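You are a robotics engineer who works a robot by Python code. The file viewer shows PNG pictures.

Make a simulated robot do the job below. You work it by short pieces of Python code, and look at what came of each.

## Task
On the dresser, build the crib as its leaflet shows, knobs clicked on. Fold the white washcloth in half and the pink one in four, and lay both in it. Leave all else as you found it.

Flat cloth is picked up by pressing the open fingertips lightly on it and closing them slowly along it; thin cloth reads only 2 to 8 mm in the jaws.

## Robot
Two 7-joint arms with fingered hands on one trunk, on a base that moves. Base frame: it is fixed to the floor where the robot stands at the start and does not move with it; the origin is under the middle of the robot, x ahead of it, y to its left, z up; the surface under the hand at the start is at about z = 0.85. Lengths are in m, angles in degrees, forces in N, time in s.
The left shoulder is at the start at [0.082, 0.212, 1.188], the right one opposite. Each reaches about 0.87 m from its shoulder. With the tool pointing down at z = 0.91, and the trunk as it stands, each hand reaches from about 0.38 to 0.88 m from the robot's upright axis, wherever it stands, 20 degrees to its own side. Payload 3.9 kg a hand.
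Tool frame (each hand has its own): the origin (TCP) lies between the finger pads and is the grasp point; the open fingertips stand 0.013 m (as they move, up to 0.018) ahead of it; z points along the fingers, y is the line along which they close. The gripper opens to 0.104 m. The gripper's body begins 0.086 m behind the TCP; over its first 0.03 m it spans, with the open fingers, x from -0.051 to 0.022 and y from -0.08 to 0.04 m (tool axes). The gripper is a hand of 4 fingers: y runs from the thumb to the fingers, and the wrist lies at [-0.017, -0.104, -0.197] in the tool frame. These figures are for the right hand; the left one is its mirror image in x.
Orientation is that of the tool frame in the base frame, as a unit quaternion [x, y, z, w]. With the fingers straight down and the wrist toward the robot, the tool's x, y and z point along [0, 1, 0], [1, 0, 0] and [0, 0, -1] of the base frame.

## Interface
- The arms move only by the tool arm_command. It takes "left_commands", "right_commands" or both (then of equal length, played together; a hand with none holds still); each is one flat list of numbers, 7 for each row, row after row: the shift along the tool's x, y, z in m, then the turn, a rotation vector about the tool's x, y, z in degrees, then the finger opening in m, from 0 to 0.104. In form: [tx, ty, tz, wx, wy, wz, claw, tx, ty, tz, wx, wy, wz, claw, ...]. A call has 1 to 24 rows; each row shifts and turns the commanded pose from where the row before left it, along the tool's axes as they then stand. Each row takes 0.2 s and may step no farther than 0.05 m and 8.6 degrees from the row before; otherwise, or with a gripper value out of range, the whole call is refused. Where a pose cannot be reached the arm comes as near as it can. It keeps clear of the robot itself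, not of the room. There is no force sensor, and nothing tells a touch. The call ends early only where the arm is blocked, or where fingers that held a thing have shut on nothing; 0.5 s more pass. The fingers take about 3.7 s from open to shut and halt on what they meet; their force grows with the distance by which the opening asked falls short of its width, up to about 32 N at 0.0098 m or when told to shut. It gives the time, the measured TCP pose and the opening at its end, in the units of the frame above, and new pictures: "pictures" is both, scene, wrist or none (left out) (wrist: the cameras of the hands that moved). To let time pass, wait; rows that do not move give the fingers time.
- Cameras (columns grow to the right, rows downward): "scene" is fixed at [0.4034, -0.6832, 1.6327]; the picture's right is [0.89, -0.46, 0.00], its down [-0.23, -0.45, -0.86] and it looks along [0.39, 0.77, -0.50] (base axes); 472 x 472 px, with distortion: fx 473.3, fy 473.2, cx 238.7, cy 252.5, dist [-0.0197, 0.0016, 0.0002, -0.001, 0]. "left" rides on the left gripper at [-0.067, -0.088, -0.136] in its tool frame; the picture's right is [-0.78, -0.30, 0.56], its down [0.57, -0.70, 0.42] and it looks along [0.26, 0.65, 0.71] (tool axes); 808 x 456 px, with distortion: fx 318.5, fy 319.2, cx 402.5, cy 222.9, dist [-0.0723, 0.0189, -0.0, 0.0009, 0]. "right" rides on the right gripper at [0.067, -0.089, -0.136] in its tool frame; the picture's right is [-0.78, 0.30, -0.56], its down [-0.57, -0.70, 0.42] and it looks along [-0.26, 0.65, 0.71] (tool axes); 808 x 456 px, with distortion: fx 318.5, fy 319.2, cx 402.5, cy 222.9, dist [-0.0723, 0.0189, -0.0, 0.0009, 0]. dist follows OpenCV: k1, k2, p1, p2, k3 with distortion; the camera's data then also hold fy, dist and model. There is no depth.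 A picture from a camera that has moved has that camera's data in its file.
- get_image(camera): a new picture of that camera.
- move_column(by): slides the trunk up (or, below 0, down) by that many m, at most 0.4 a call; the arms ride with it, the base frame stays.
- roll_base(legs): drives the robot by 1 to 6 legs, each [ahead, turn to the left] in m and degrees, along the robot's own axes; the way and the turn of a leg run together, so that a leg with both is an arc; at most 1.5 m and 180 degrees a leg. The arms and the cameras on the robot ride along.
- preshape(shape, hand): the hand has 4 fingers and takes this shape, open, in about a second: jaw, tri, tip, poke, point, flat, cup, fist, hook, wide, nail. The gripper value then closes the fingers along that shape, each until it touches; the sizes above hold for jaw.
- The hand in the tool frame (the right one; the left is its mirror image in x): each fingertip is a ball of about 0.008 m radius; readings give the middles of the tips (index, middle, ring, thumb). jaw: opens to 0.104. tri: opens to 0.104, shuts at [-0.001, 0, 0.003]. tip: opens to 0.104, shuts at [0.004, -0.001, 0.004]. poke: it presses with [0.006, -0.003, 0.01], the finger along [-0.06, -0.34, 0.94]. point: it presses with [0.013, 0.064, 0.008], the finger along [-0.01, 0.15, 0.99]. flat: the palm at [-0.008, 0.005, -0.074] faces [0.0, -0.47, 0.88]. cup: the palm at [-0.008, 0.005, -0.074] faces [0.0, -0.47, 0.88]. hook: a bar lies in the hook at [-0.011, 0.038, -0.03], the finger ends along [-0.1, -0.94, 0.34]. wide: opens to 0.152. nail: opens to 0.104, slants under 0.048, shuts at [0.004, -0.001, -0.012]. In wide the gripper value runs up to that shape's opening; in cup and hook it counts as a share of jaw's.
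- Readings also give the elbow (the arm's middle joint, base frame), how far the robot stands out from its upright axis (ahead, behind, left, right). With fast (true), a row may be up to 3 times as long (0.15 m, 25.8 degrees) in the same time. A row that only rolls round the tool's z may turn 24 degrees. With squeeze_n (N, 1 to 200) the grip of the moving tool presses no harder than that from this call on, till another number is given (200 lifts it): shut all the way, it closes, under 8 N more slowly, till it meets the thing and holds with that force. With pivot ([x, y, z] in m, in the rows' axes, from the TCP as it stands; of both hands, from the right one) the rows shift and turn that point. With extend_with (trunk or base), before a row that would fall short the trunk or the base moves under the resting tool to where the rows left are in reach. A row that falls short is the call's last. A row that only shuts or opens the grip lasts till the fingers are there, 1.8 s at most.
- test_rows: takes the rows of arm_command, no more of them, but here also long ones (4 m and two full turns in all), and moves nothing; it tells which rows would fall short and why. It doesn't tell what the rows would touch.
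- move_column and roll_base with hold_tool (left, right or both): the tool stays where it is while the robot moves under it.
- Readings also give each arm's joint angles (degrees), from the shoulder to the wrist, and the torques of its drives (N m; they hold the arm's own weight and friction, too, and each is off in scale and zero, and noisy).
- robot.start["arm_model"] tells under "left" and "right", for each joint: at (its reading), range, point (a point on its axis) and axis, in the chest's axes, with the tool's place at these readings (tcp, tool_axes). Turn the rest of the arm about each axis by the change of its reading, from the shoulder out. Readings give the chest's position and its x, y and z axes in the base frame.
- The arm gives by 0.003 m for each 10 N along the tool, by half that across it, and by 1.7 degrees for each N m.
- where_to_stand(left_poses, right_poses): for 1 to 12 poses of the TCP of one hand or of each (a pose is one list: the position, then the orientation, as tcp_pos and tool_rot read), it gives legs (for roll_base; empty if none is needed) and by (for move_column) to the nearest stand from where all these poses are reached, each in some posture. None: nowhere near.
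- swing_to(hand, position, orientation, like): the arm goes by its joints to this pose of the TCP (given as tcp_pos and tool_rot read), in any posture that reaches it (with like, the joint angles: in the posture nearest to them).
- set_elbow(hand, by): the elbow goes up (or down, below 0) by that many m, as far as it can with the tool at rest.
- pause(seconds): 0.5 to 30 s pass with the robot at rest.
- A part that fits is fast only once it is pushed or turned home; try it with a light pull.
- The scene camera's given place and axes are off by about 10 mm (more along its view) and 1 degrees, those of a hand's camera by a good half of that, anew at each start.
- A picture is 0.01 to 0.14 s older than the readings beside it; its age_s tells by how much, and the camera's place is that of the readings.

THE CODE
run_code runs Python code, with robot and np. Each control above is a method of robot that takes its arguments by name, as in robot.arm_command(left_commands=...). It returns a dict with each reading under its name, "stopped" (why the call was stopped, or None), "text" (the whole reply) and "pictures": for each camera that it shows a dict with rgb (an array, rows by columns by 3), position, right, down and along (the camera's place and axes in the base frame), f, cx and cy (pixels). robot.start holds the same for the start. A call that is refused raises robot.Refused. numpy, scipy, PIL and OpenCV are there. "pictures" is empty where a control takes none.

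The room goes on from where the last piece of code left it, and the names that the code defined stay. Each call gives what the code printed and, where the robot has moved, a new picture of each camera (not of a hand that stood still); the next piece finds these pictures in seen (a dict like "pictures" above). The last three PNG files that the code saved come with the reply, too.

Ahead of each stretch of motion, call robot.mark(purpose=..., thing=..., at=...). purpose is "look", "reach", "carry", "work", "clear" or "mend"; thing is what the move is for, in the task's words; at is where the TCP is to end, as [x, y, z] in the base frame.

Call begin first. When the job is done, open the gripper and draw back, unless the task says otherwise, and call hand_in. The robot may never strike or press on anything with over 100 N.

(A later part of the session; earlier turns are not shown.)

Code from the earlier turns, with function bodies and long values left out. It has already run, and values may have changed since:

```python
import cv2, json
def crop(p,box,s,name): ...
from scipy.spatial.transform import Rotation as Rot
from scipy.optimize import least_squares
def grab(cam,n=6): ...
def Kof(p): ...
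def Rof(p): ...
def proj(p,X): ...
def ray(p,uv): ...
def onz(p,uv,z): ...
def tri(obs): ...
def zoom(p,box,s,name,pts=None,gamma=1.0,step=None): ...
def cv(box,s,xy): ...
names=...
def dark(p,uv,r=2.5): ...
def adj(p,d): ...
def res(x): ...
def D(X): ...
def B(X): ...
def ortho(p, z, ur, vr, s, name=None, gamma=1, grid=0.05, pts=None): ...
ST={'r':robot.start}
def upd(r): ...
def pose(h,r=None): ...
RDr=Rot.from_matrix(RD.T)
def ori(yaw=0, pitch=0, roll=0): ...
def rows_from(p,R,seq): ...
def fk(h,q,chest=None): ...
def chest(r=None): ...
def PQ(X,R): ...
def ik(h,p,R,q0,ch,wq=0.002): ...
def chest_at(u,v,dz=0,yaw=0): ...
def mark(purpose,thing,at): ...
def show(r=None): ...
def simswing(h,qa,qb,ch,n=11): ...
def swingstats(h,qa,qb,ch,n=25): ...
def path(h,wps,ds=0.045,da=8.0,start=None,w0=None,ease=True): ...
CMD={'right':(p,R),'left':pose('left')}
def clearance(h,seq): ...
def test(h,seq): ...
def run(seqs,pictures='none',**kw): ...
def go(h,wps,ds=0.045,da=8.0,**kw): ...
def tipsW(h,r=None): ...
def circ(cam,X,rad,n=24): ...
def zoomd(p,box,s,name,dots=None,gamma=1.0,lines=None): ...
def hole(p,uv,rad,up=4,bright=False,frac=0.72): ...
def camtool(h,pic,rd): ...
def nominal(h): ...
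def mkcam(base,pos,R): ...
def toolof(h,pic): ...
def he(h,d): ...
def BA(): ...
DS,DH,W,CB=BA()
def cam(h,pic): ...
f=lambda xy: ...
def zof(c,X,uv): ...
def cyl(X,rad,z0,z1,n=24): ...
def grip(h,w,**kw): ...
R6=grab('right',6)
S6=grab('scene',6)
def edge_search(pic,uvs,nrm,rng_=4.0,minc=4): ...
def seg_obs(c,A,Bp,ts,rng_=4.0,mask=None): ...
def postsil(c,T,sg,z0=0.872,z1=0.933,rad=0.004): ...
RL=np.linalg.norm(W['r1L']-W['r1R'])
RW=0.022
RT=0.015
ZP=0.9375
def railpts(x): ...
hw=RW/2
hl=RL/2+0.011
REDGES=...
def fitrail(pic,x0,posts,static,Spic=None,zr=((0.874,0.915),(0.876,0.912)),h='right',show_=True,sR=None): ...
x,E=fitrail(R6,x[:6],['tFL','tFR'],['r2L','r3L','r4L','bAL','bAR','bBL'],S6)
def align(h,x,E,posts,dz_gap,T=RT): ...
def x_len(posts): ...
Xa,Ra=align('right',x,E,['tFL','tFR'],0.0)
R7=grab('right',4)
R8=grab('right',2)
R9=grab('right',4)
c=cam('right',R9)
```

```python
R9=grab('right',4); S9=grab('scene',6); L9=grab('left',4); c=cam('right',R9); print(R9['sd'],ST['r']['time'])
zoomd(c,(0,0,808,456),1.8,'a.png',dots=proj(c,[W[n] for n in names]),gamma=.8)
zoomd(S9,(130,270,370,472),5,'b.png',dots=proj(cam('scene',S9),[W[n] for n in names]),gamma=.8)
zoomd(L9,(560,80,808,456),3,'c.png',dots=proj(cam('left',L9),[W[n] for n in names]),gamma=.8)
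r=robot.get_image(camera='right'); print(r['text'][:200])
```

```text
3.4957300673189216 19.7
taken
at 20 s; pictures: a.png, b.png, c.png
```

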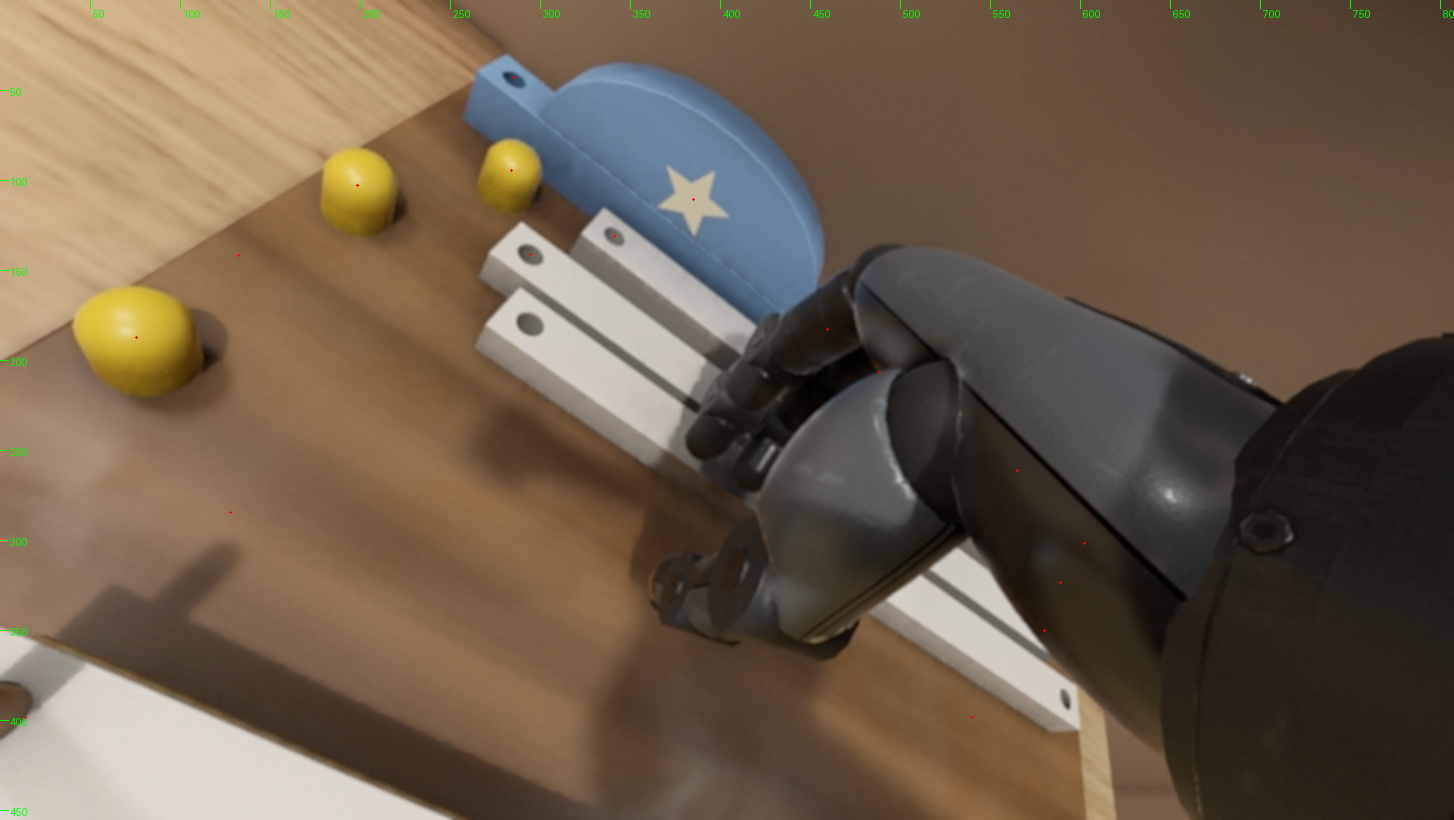

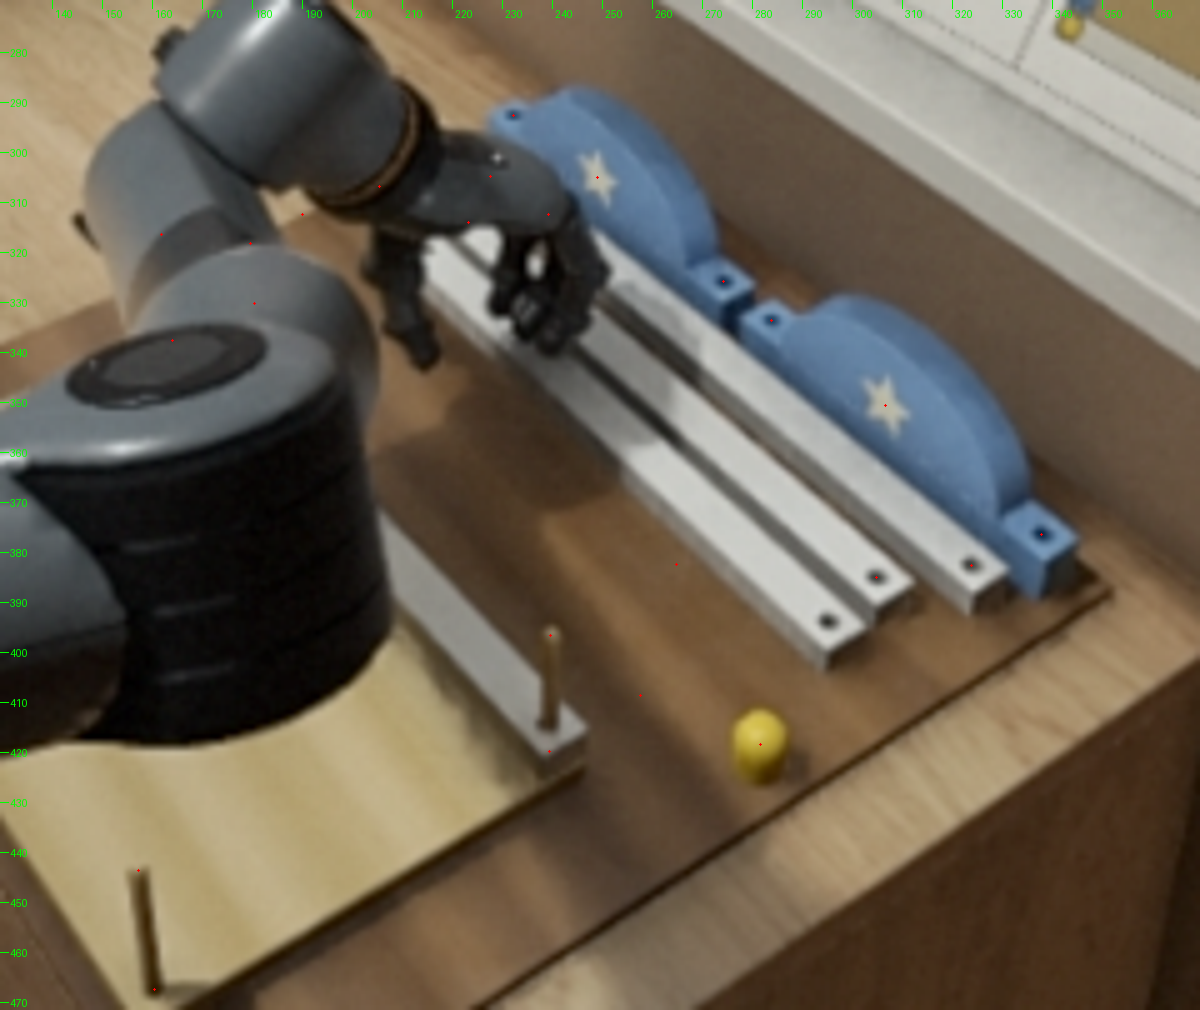

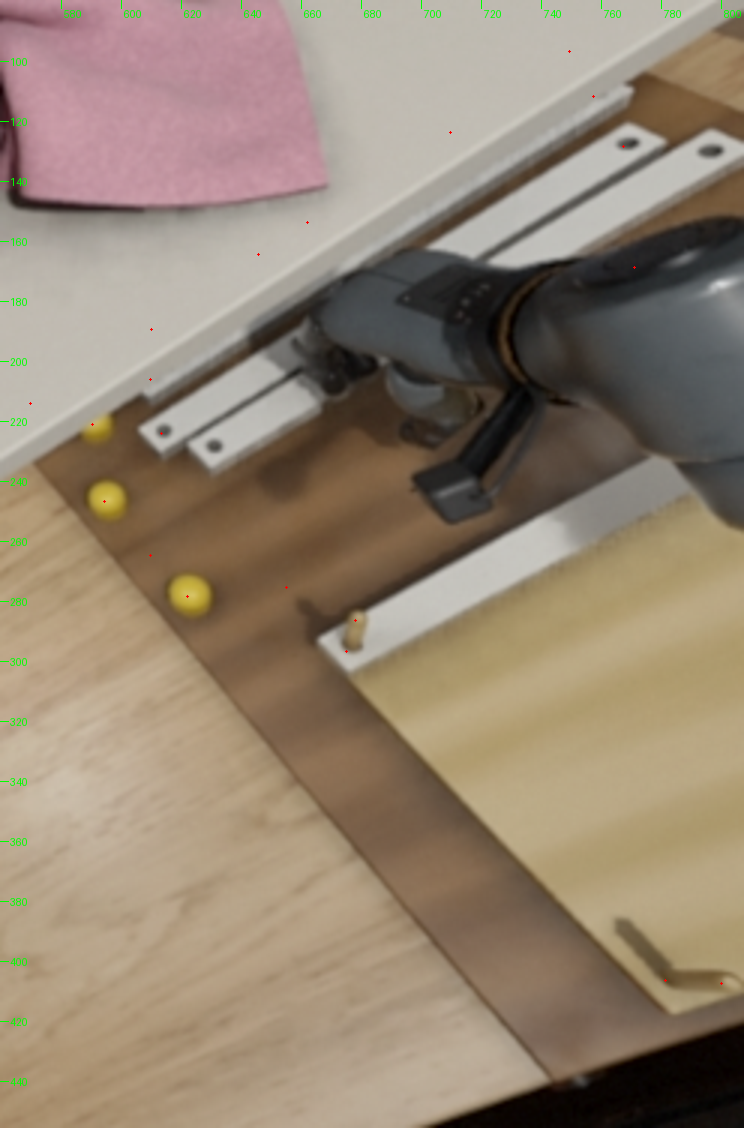

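```python
c=cam('right',R9); cs=cam('scene',S9)
a=onz(c,hole(R9,(294,180),9)[0],.8717); b=onz(c,hole(R9,(591.5,388),7)[0],.8717); b2=onz(cs,dark(S9,(295.3,393.7)),.8717)
print(D(a),D(b),D(b2)); m=(D(a)+D(b2))/2; print(m)
mark('work','second crib rail',[m[0]-0.021-0.025,m[1],0.8795])
u0=m[0]-0.021
go('right',[([u0,m[1]+0.001,0.889],ori(-0.2),0.033),([u0,m[1]+0.001,0.8795],ori(-0.2),0.033)],ds=0.02)
print(ST['r']['right_fingertips'],ST['r']['right_joint torques'])
go('right',[([u0-0.025,m[1]+0.001,0.8795],ori(-0.2),0.033)],ds=0.007)
print(ST['r']['right_fingertips'],ST['r']['right_joint torques'])
R10=grab('right',3); S10=grab('scene',4)
```

```text
[0.81607653 0.05702251 0.8717    ] [ 0.81108374 -0.25062927  0.8717    ] [ 0.80705384 -0.24152948  0.8717    ]
[ 0.81156519 -0.09225349  0.8717    ]
right at [ 0.7908 -0.0905  0.886 ] err mm [0.2 0.8 6.5] deg [ 0.28 -0.51  0.22] w 0.0336 q [84.7, 50.4, -96.4, 97.4, 50.7, -54.4, 84.0] elb [ 0.47 -0.36  1.18] t 21.6
[[0.0089, 0.0233, 0.0036], [-0.0118, 0.0242, 0.0041], [-0.0321, 0.0238, 0.0002], [-0.0007, -0.0249, 0.0035]] [13.5, 4.28, 5.67, 0.8, 0.03, 0.09, 0.05]
right at [ 0.7651 -0.0904  0.8802] err mm [-0.5  0.8  0.7] deg [0.   0.   0.31] w 0.0321 q [83.7, 53.1, -96.4, 103.5, 48.1, -56.5, 87.1] elb [ 0.46 -0.38  1.18] t 22.9
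[[0.009, 0.0231, 0.0042], [-0.0113, 0.0228, 0.0028], [-0.0321, 0.0238, 0.0002], [-0.0007, -0.0249, 0.0035]] [17.44, 5.05, 8.53, -0.59, -0.83, 0.07, 0.07]
at 23 s; pictures: scene, right
```

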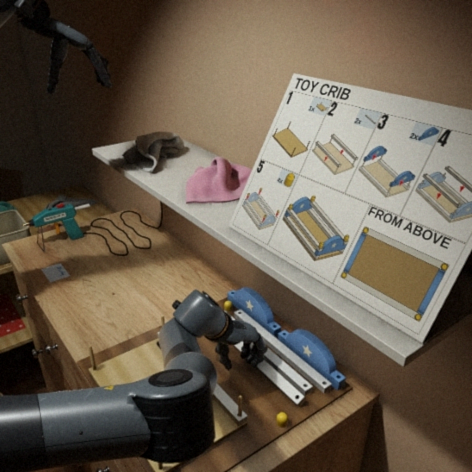

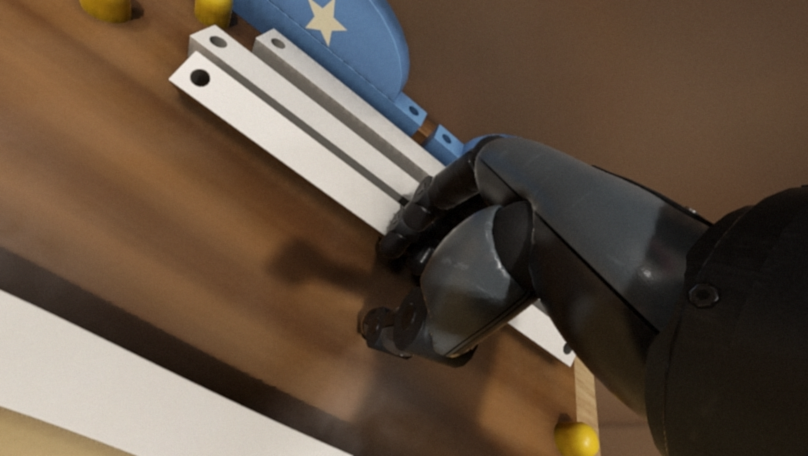

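```python
R10=grab('right',6); S10=grab('scene',8)
zoom(R10,(150,10,450,300),4,'a.png',gamma=.7)
zoom(S10,(200,300,340,420),9,'b.png',gamma=.7)
zoom(S9,(200,300,340,420),9,'c.png',gamma=.7)
print(tri([(cam('right',R9),hole(R9,(591.5,388),7)[0]),(cs,dark(S9,(295.3,393.7)))]))
```

```text
(array([ 0.83679602, -0.09761027,  0.87510685]), [array([-0.8,  1.6]), array([ 0.5, -0.6])])
at 23 s; pictures: a.png, b.png, c.png
```

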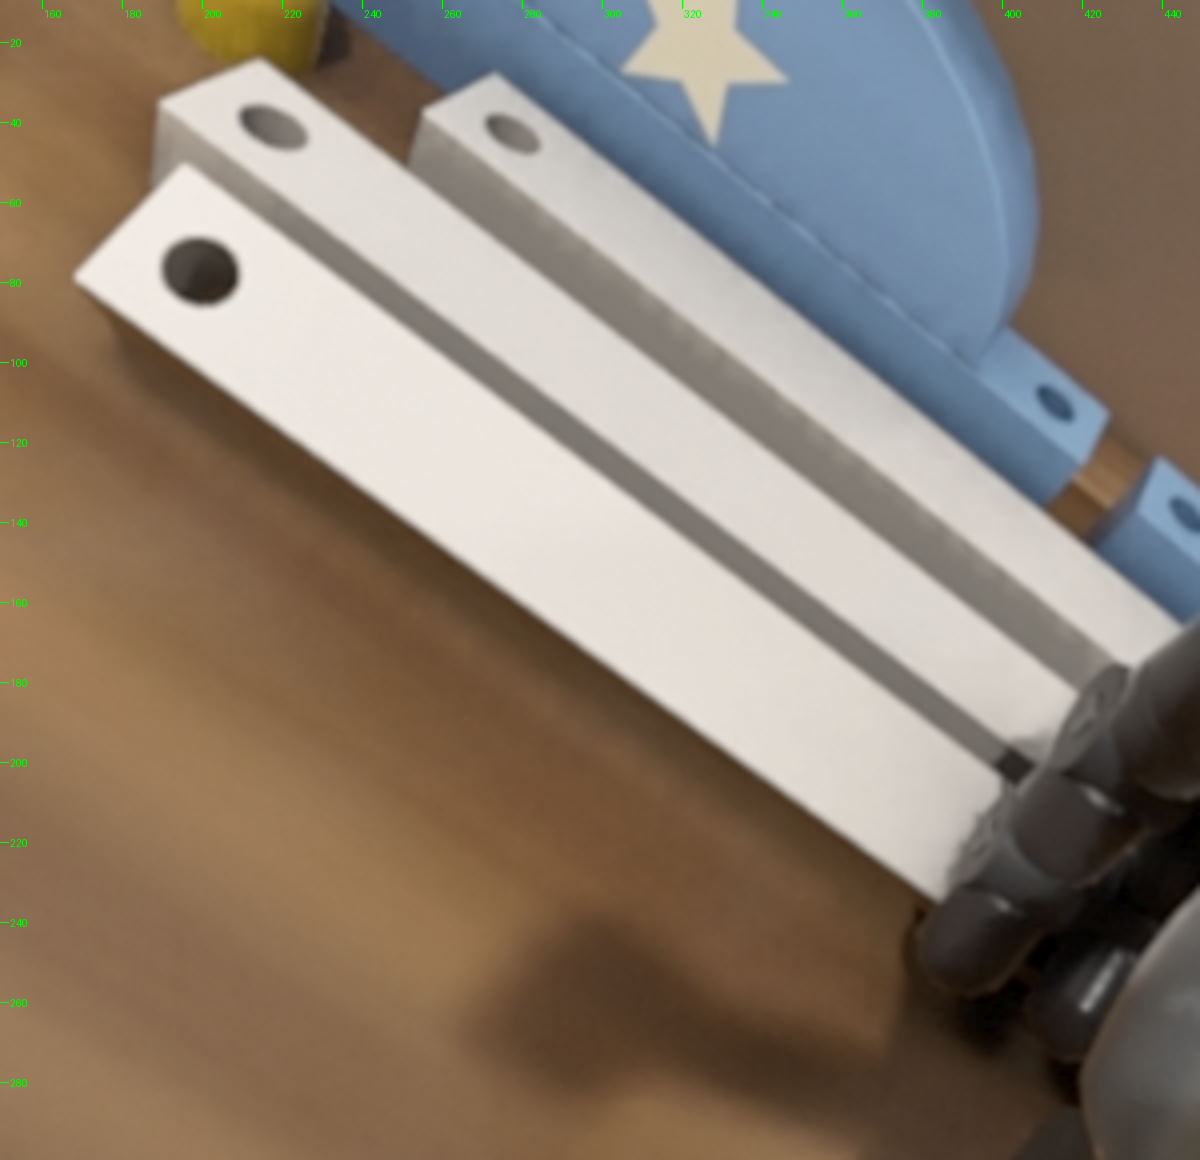

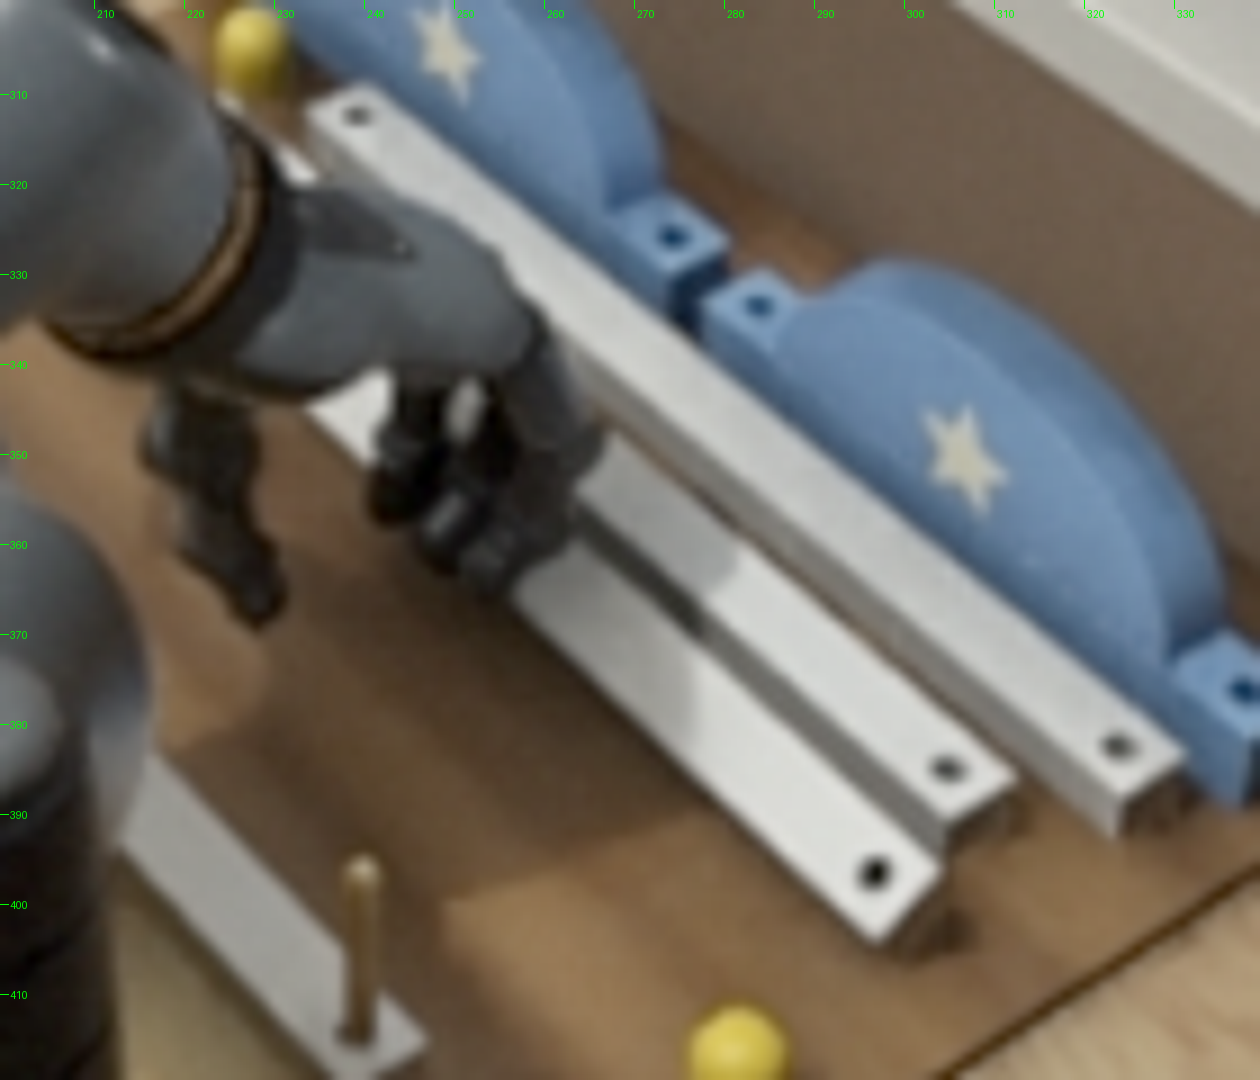

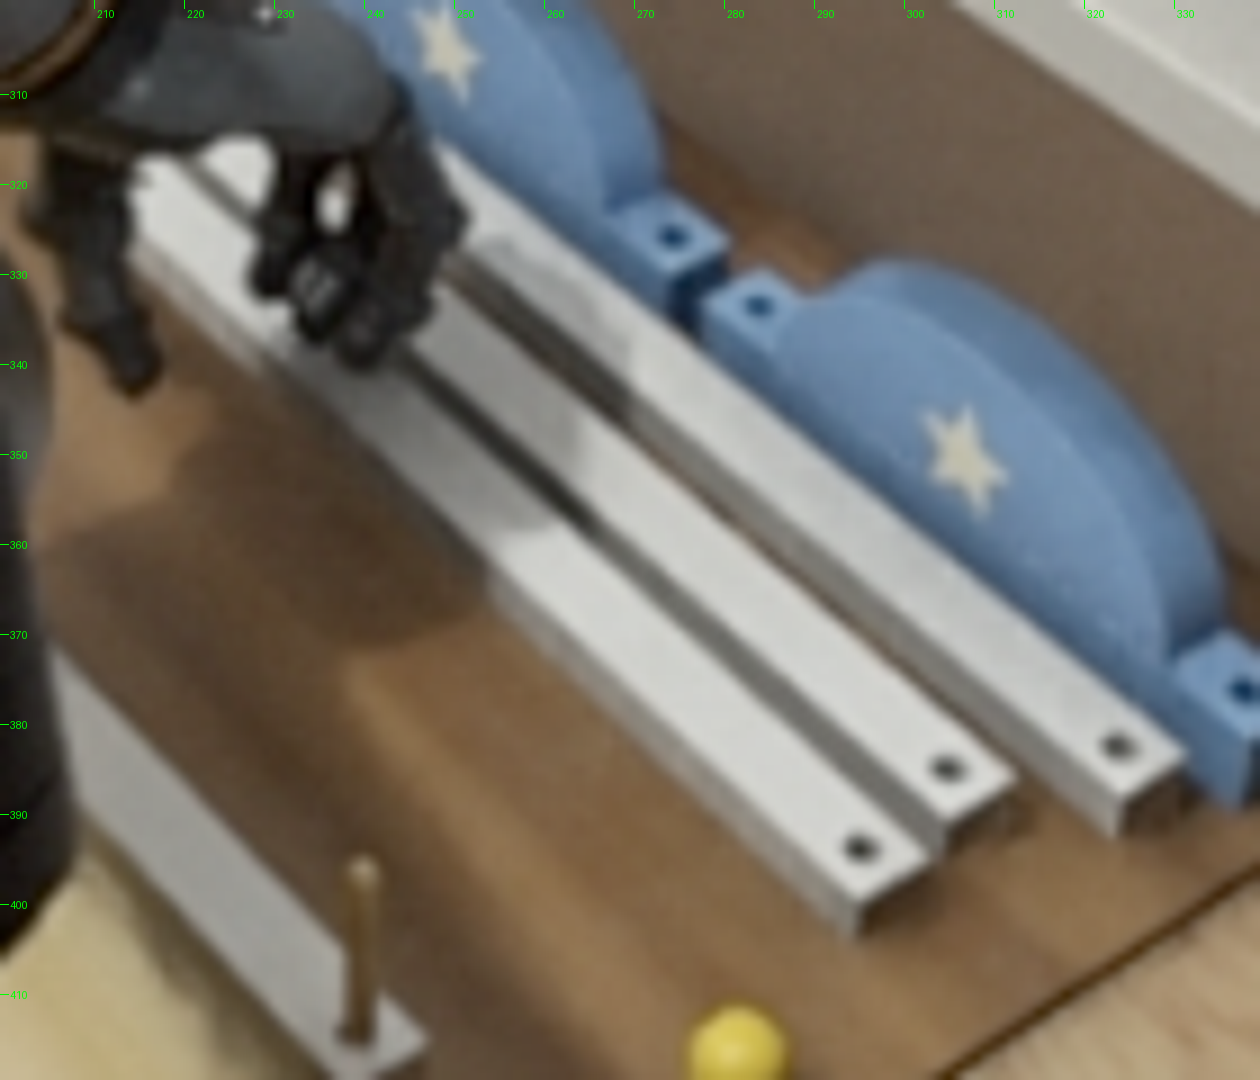

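```python
mark('mend','second crib rail',[0.803,-0.091,0.896])
go('right',[([0.773,-0.091,0.887],ori(-0.2),0.033),([0.785,-0.091,0.896],ori(-0.2),0.033),([0.803,-0.091,0.896],ori(-0.2),0.033)],ds=0.008)
R11=grab('right',4); S11=grab('scene',8); print(ST['r']['right_fingertips'])
zoom(R11,(150,10,640,420),2.8,'a.png',gamma=.7)
zoom(S11,(200,300,340,420),9,'b.png',gamma=.7)
```

```text
right at [ 0.8026 -0.0906  0.8954] err mm [-0.4  0.4 -0.6] deg [0.03 0.32 0.31] w 0.0342 q [85.1, 49.5, -94.6, 94.8, 54.0, -55.0, 80.3] elb [ 0.47 -0.36  1.18] t 24.5
[[0.0089, 0.0236, 0.0042], [-0.0113, 0.024, 0.004], [-0.0321, 0.0238, 0.0002], [-0.0007, -0.0249, 0.0035]]
at 25 s; pictures: scene, right, a.png, b.png
```

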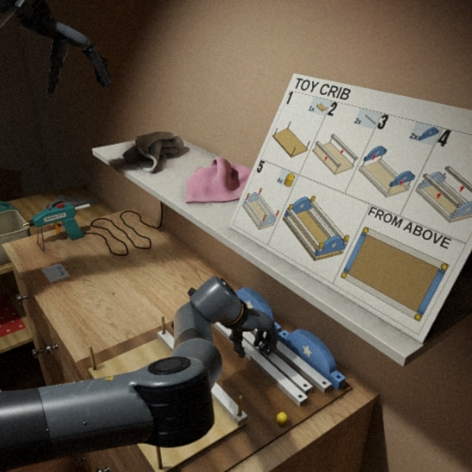

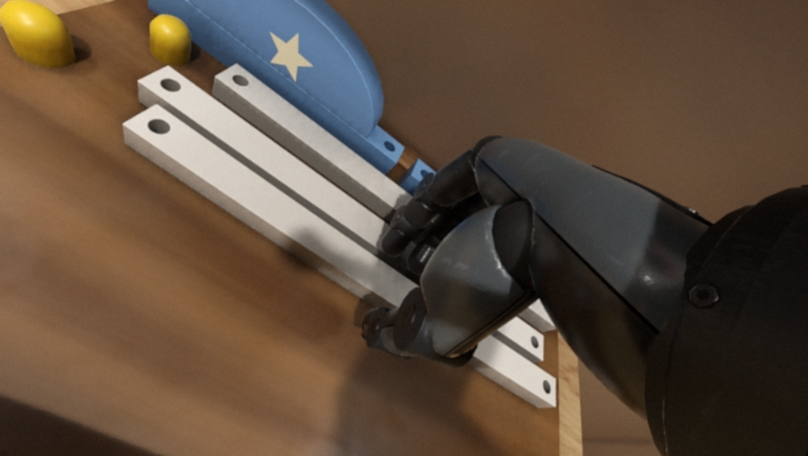

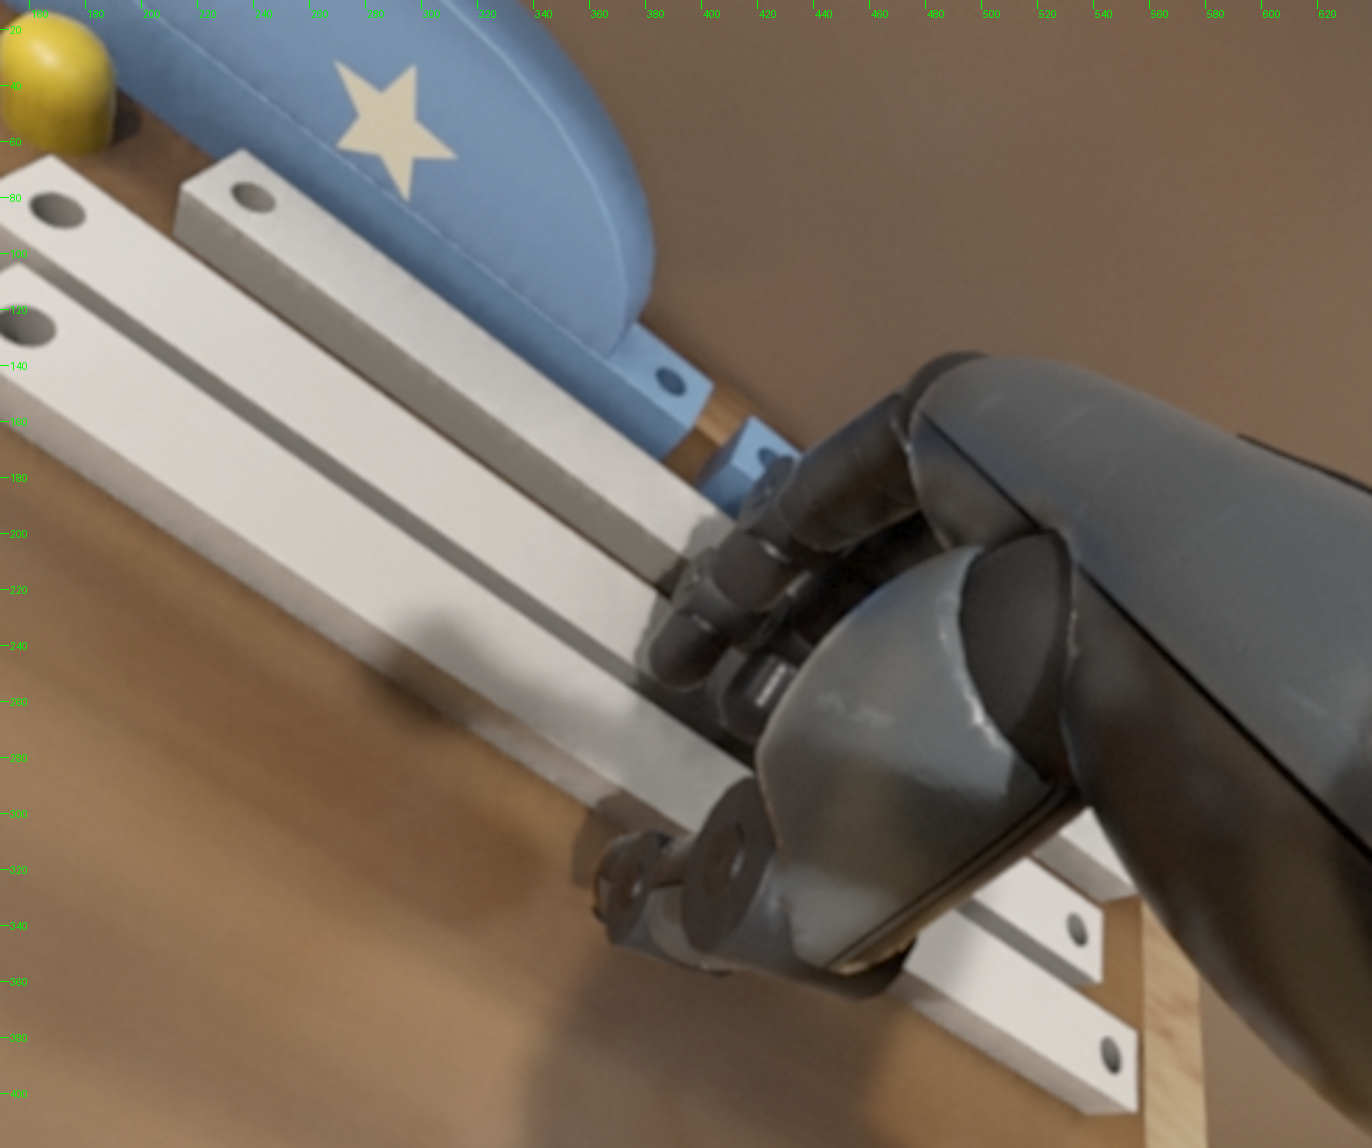

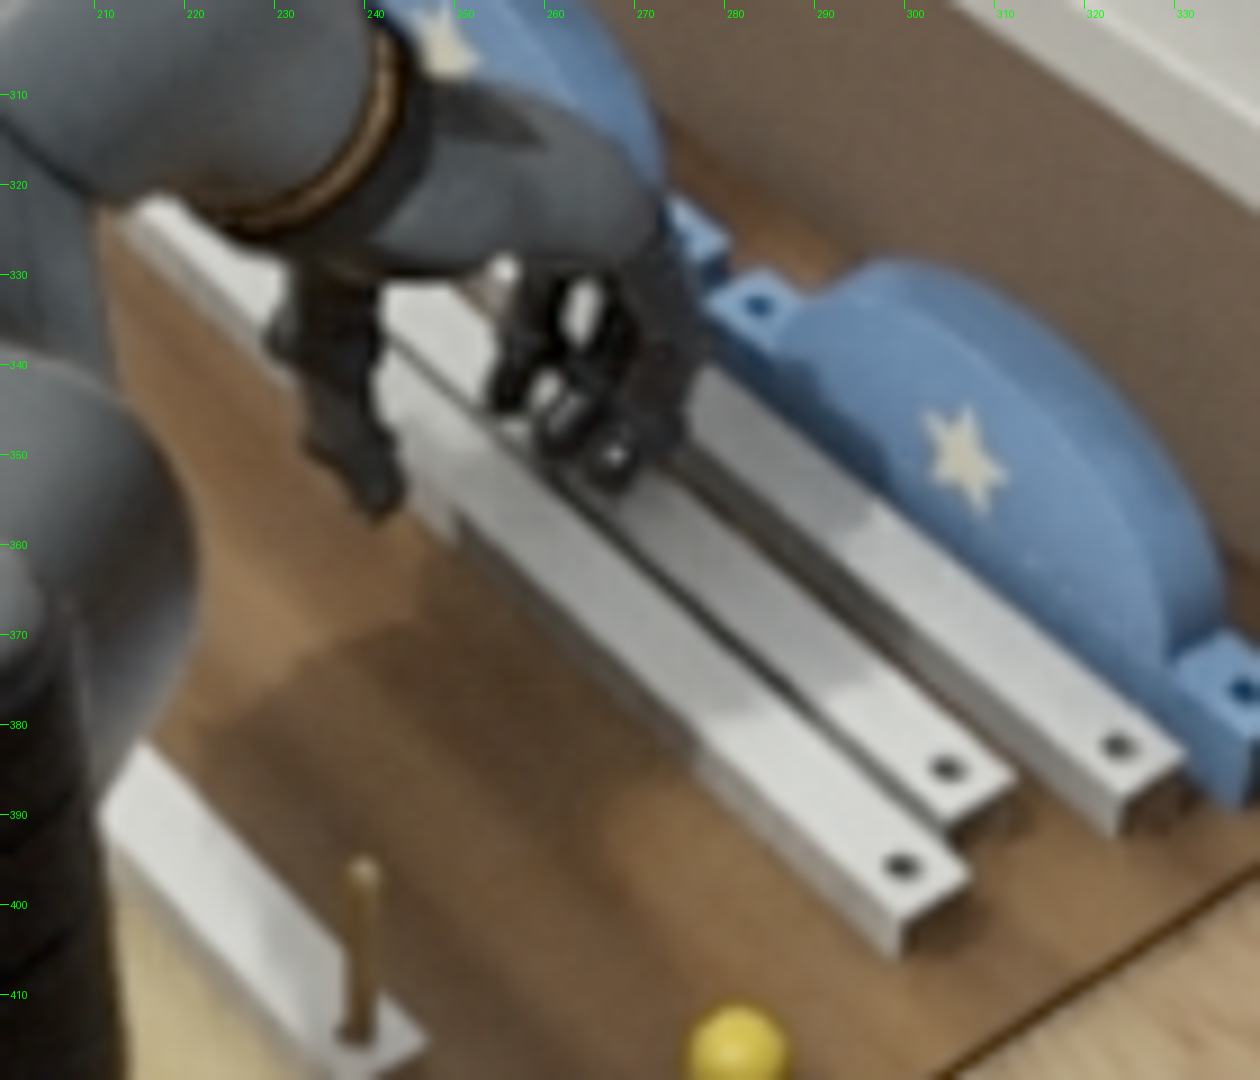

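```python
c=cam('right',R11); cs=cam('scene',S11)
for nm,uv,rad in (('r2L',(159,126),13),('r2R',(546,386),9),('r3L',(170,85),12),('r3R',(534,341),8),('r4L',(240,80),10)):
    print(nm,D(onz(c,hole(R11,uv,rad)[0],.8717)).round(4),D(W[nm]).round(4))
print(D(onz(cs,dark(S11,(299.7,395.7)),.8717)).round(4))
```

```text
r2L [0.8163 0.0572 0.8717] [0.7774 0.1307 0.8717]
r2R [ 0.811  -0.2506  0.8717] [ 0.7764 -0.1779  0.8717]
r3L [0.8435 0.0729 0.8717] [0.8432 0.0729 0.8716]
r3R [ 0.8406 -0.2347  0.8717] [ 0.8411 -0.2356  0.8716]
r4L [0.8804 0.0532 0.8717] [0.8804 0.0533 0.8717]
[ 0.8112 -0.2515  0.8717]
at 25 s; pictures: none, as the robot has not moved
```

```python
mark('work','second crib rail',[0.782,-0.096,0.884])
go('right',[([0.8042,-0.096,0.8845],ori(-1.0),0.033)],ds=0.006)
print(ST['r']['right_fingertips'],ST['r']['right_joint torques'])
```

```text
right at [ 0.8039 -0.0953  0.8849] err mm [-0.3  0.7  0.4] deg [0.1  0.23 0.12] w 0.0342 q [84.3, 49.1, -95.8, 94.0, 52.8, -54.2, 82.0] elb [ 0.47 -0.36  1.18] t 25.6
[[0.0089, 0.0236, 0.0042], [-0.0113, 0.024, 0.004], [-0.0321, 0.0238, 0.0002], [-0.0007, -0.0249, 0.0035]] [19.1, 5.67, 9.34, -1.08, -1.27, 0.37, 0.11]
at 26 s; pictures: scene, right
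```

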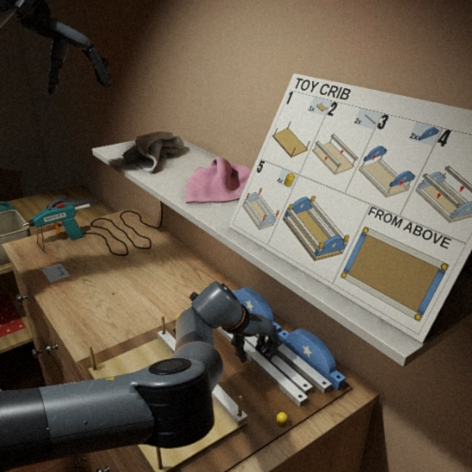

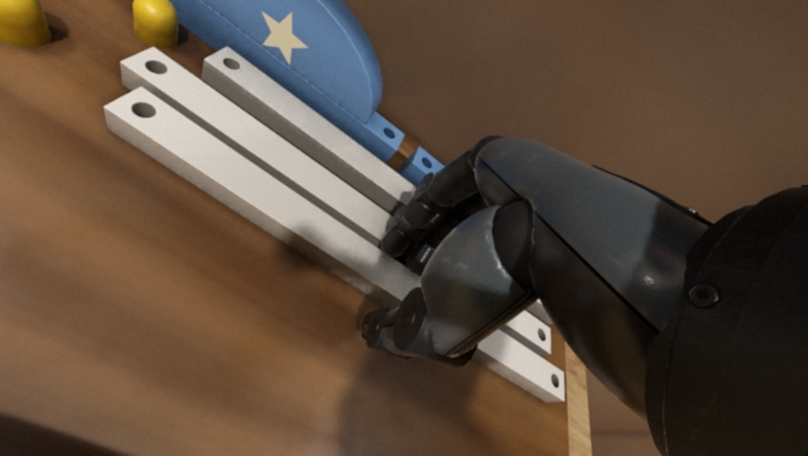

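```python
go('right',[([0.8042,-0.096,0.8815],ori(-1.0),0.033)],ds=0.006)
print(ST['r']['right_fingertips'],ST['r']['right_joint torques'])
```

```text
right at [ 0.8041 -0.0954  0.884 ] err mm [-0.1  0.6  2.5] deg [ 0.07 -0.09  0.05] w 0.033 q [84.1, 48.9, -95.8, 93.8, 52.2, -54.1, 82.2] elb [ 0.47 -0.36  1.18] t 26.3
[[0.0096, 0.0228, 0.0042], [-0.0113, 0.024, 0.004], [-0.0321, 0.0238, 0.0002], [-0.0007, -0.0249, 0.0035]] [17.25, 5.64, 7.9, -0.22, -0.82, 0.29, 0.16]
at 26 s; pictures: scene
```

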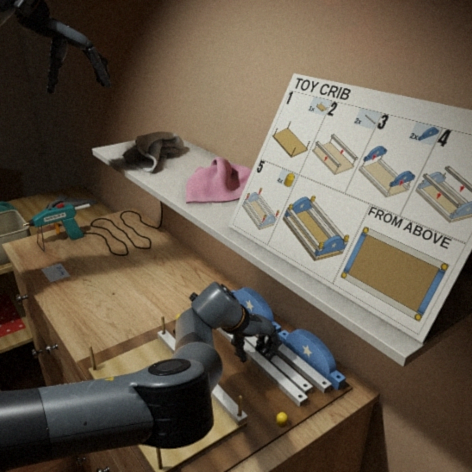

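```python
go('right',[([0.782,-0.096,0.8815],ori(-1.0),0.033)],ds=0.005)
print(ST['r']['right_fingertips'],ST['r']['right_joint torques'])
R12=grab('right',3); S12=grab('scene',4)
```

```text
right at [ 0.7826 -0.0954  0.8847] err mm [0.6 0.6 3.2] deg [ 0.15 -0.18  0.05] w 0.0336 q [83.5, 51.8, -95.6, 99.6, 49.6, -55.9, 85.2] elb [ 0.46 -0.37  1.18] t 27.6
[[0.0086, 0.0251, 0.0042], [-0.0113, 0.024, 0.004], [-0.0321, 0.0238, 0.0002], [-0.0007, -0.0249, 0.0035]] [16.66, 5.47, 7.72, 0.12, -0.37, -0.02, 0.04]
at 28 s; pictures: scene, right
```

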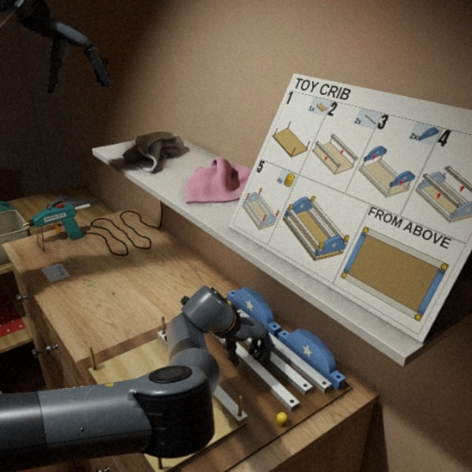

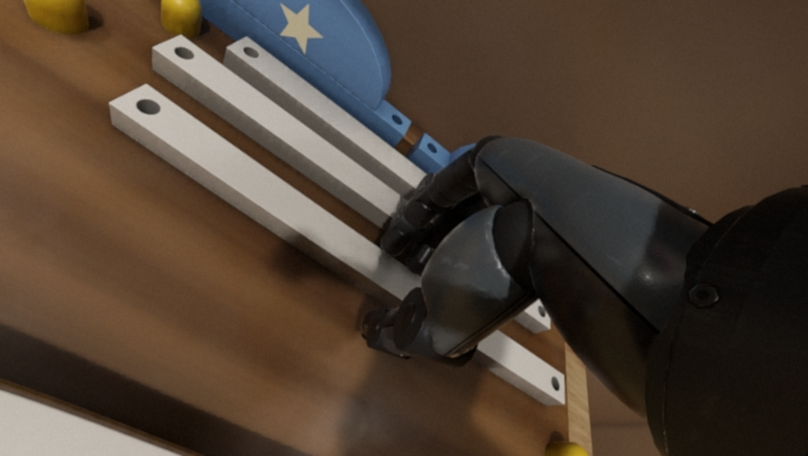

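```python
c=cam('right',R12)
a=D(onz(c,hole(R12,(148,106),14)[0],.8717)); b=D(onz(c,hole(R12,(555,383),9)[0],.8717)); m=(a+b)/2; yw=np.degrees(np.arctan2((a-b)[1],(a-b)[0]))-90; print(a,b,m,yw)
mark('reach','second crib rail',[m[0],m[1]+0.004,0.872])
go('right',[([m[0]-0.007,m[1]+0.003,0.888],ori(yw),0.030),([m[0],m[1]+0.004,0.884],ori(yw),0.030),([m[0],m[1]+0.004,0.872],ori(yw),0.030)],ds=0.008)
r=grip('right',0.0,squeeze_n=15); print(r['right_fingertips'])
R13=grab('right',3); c=cam('right',R13)
a=D(onz(c,hole(R13,(131,103),17)[0],.8717)); b=D(onz(c,hole(R13,(575,397),10)[0],.8717)); print(a,b)
seq=path('right',[([m[0]-0.003,m[1]+0.004,0.90],ori(yw),0),([0.74,-0.08,0.975],ori(-0.3),0),([0.56,-0.068,0.975],ori(0),0),([0.4955,-0.066,0.961],ori(0),0)])
print(test('right',seq))
```

```text
[0.79869526 0.05728808 0.8717    ] [ 0.78820425 -0.2504965   0.8717    ] [ 0.79344975 -0.09660421  0.8717    ] -1.9522033449484582
right at [ 0.7938 -0.0921  0.8758] err mm [0.3 0.5 3.8] deg [ 0.   -0.73  0.27] w 0.0306 q [83.4, 49.1, -96.8, 95.9, 49.0, -54.8, 86.2] elb [ 0.47 -0.36  1.18] t 28.9
right at [ 0.7939 -0.0922  0.8754] err mm [0.5 0.4 3.4] deg [ 0.   -0.73  0.11] w 0.0171 q [83.4, 49.1, -96.8, 95.9, 48.9, -54.9, 86.3] elb [ 0.47 -0.36  1.18] t 30.4
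[[0.0074, 0.0148, 0.0046], [-0.0112, 0.0152, 0.0024], [-0.031, 0.0139, -0.0003], [-0.0003, -0.0181, 0.0027]]
[0.80514614 0.05790795 0.8717    ] [ 0.79364001 -0.2622689   0.8717    ]
right hand would fall short: row 8, 9 (row 8: joint 4, 6 at its end (1 is at the shoulder); short by 0.013 m and 0.0 degrees; the last pose is in reach with the trunk moved by -0.05 m; with extend_with the robot looks for a place from which the rows are in reach)
at 30 s; pictures: scene, right
```

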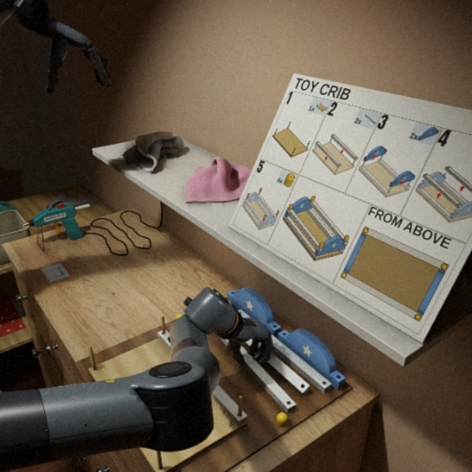

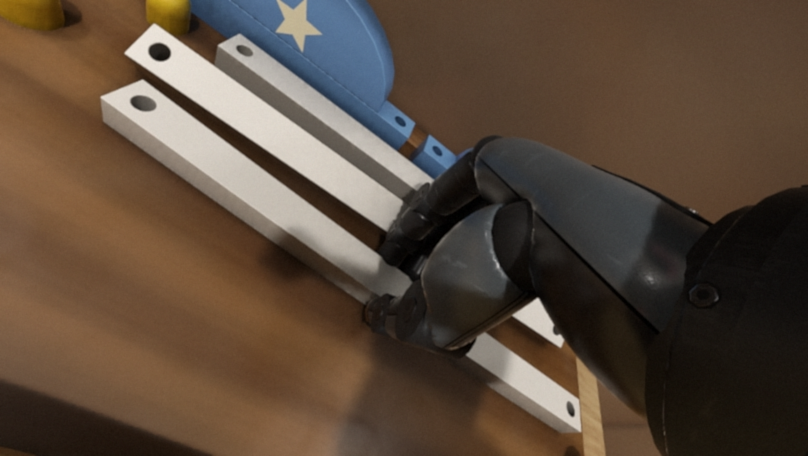

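```python
R13=grab('right',6); S13=grab('scene',8)
x,E=fitrail(R13,np.r_[0.794,-0.097,0.877,0,0,np.radians(-2.2)],[],['r4L','bAR','bBL'],S13) if False else (None,None)
def fitheld(pic,huv,h='right',x0=None,Spic=None,sR=None):
    c=cam(h,pic); ho=[hole(pic,hole(pic,uv,r_)[0],r_)[0] for uv,r_ in zip(huv,(17,10))]; eo=[]
    p,R=pose(h); x=np.r_[D(p)+[0,-0.004,0.001],0,0,0] if x0 is None else x0
    sho=None if Spic is None else dark(Spic,sR,2.8)
    def res(x):
        f=railpts(x); r=[]
        for s,uv in zip((1,-1),ho): r+=list((proj(c,f([0,s*RL/2,0]))[0]-uv)/0.3)
        if sho is not None: r+=list((proj(cam('scene',Spic),f([0,-RL/2,0]))[0]-sho)/0.6)
        for k,ob in eo:
            A,Bp=f(REDGES[k][0]),f(REDGES[k][1]); uv=proj(c,A+np.outer([o[0] for o in ob],Bp-A)); r+=[(u-o[1])@o[2]/1.0 for u,o in zip(uv,ob)]
        return np.array(r+list(x[3:6]/[.03,.2,.05]))
    for it,rg in enumerate((0,6,4,2.5,2)):
        if it:
            f=railpts(x); eo=[]
            for k,(A,Bp) in REDGES.items():
                ob=seg_obs(c,f(A),f(Bp),np.r_[np.linspace(0.02,0.38,12),np.linspace(0.8,0.98,7)] if k in('nt','ft','nb') else np.linspace(.2,.8,4),rg)
                if ob: eo.append((k,ob))
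        s=least_squares(res,x,x_scale=0.001,loss='soft_l1'); x=s.x
    f=railpts(x); print('cost',round(s.cost,1),'centre',x[:3].round(4),'rel tcp',(x[:3]-D(p)).round(4),'rot',np.degrees(x[3:]).round(2))
    zoomd(pic,(60,0,660,456),2.5,'a.png',lines=[proj(c,np.linspace(f(A),f(Bp),12)) for A,Bp in REDGES.values()])
    return x
xh=fitheld(R13,[(143,103),(571,408)])
zoom(S13,(200,300,340,420),9,'b.png',gamma=.6)
```

```text
cost 3.1 centre [ 0.7925 -0.0968  0.872 ] rel tcp [-0.0015 -0.0046 -0.0034] rot [ 0.26  1.77 -4.67]
at 30 s; pictures: a.png, b.png
```

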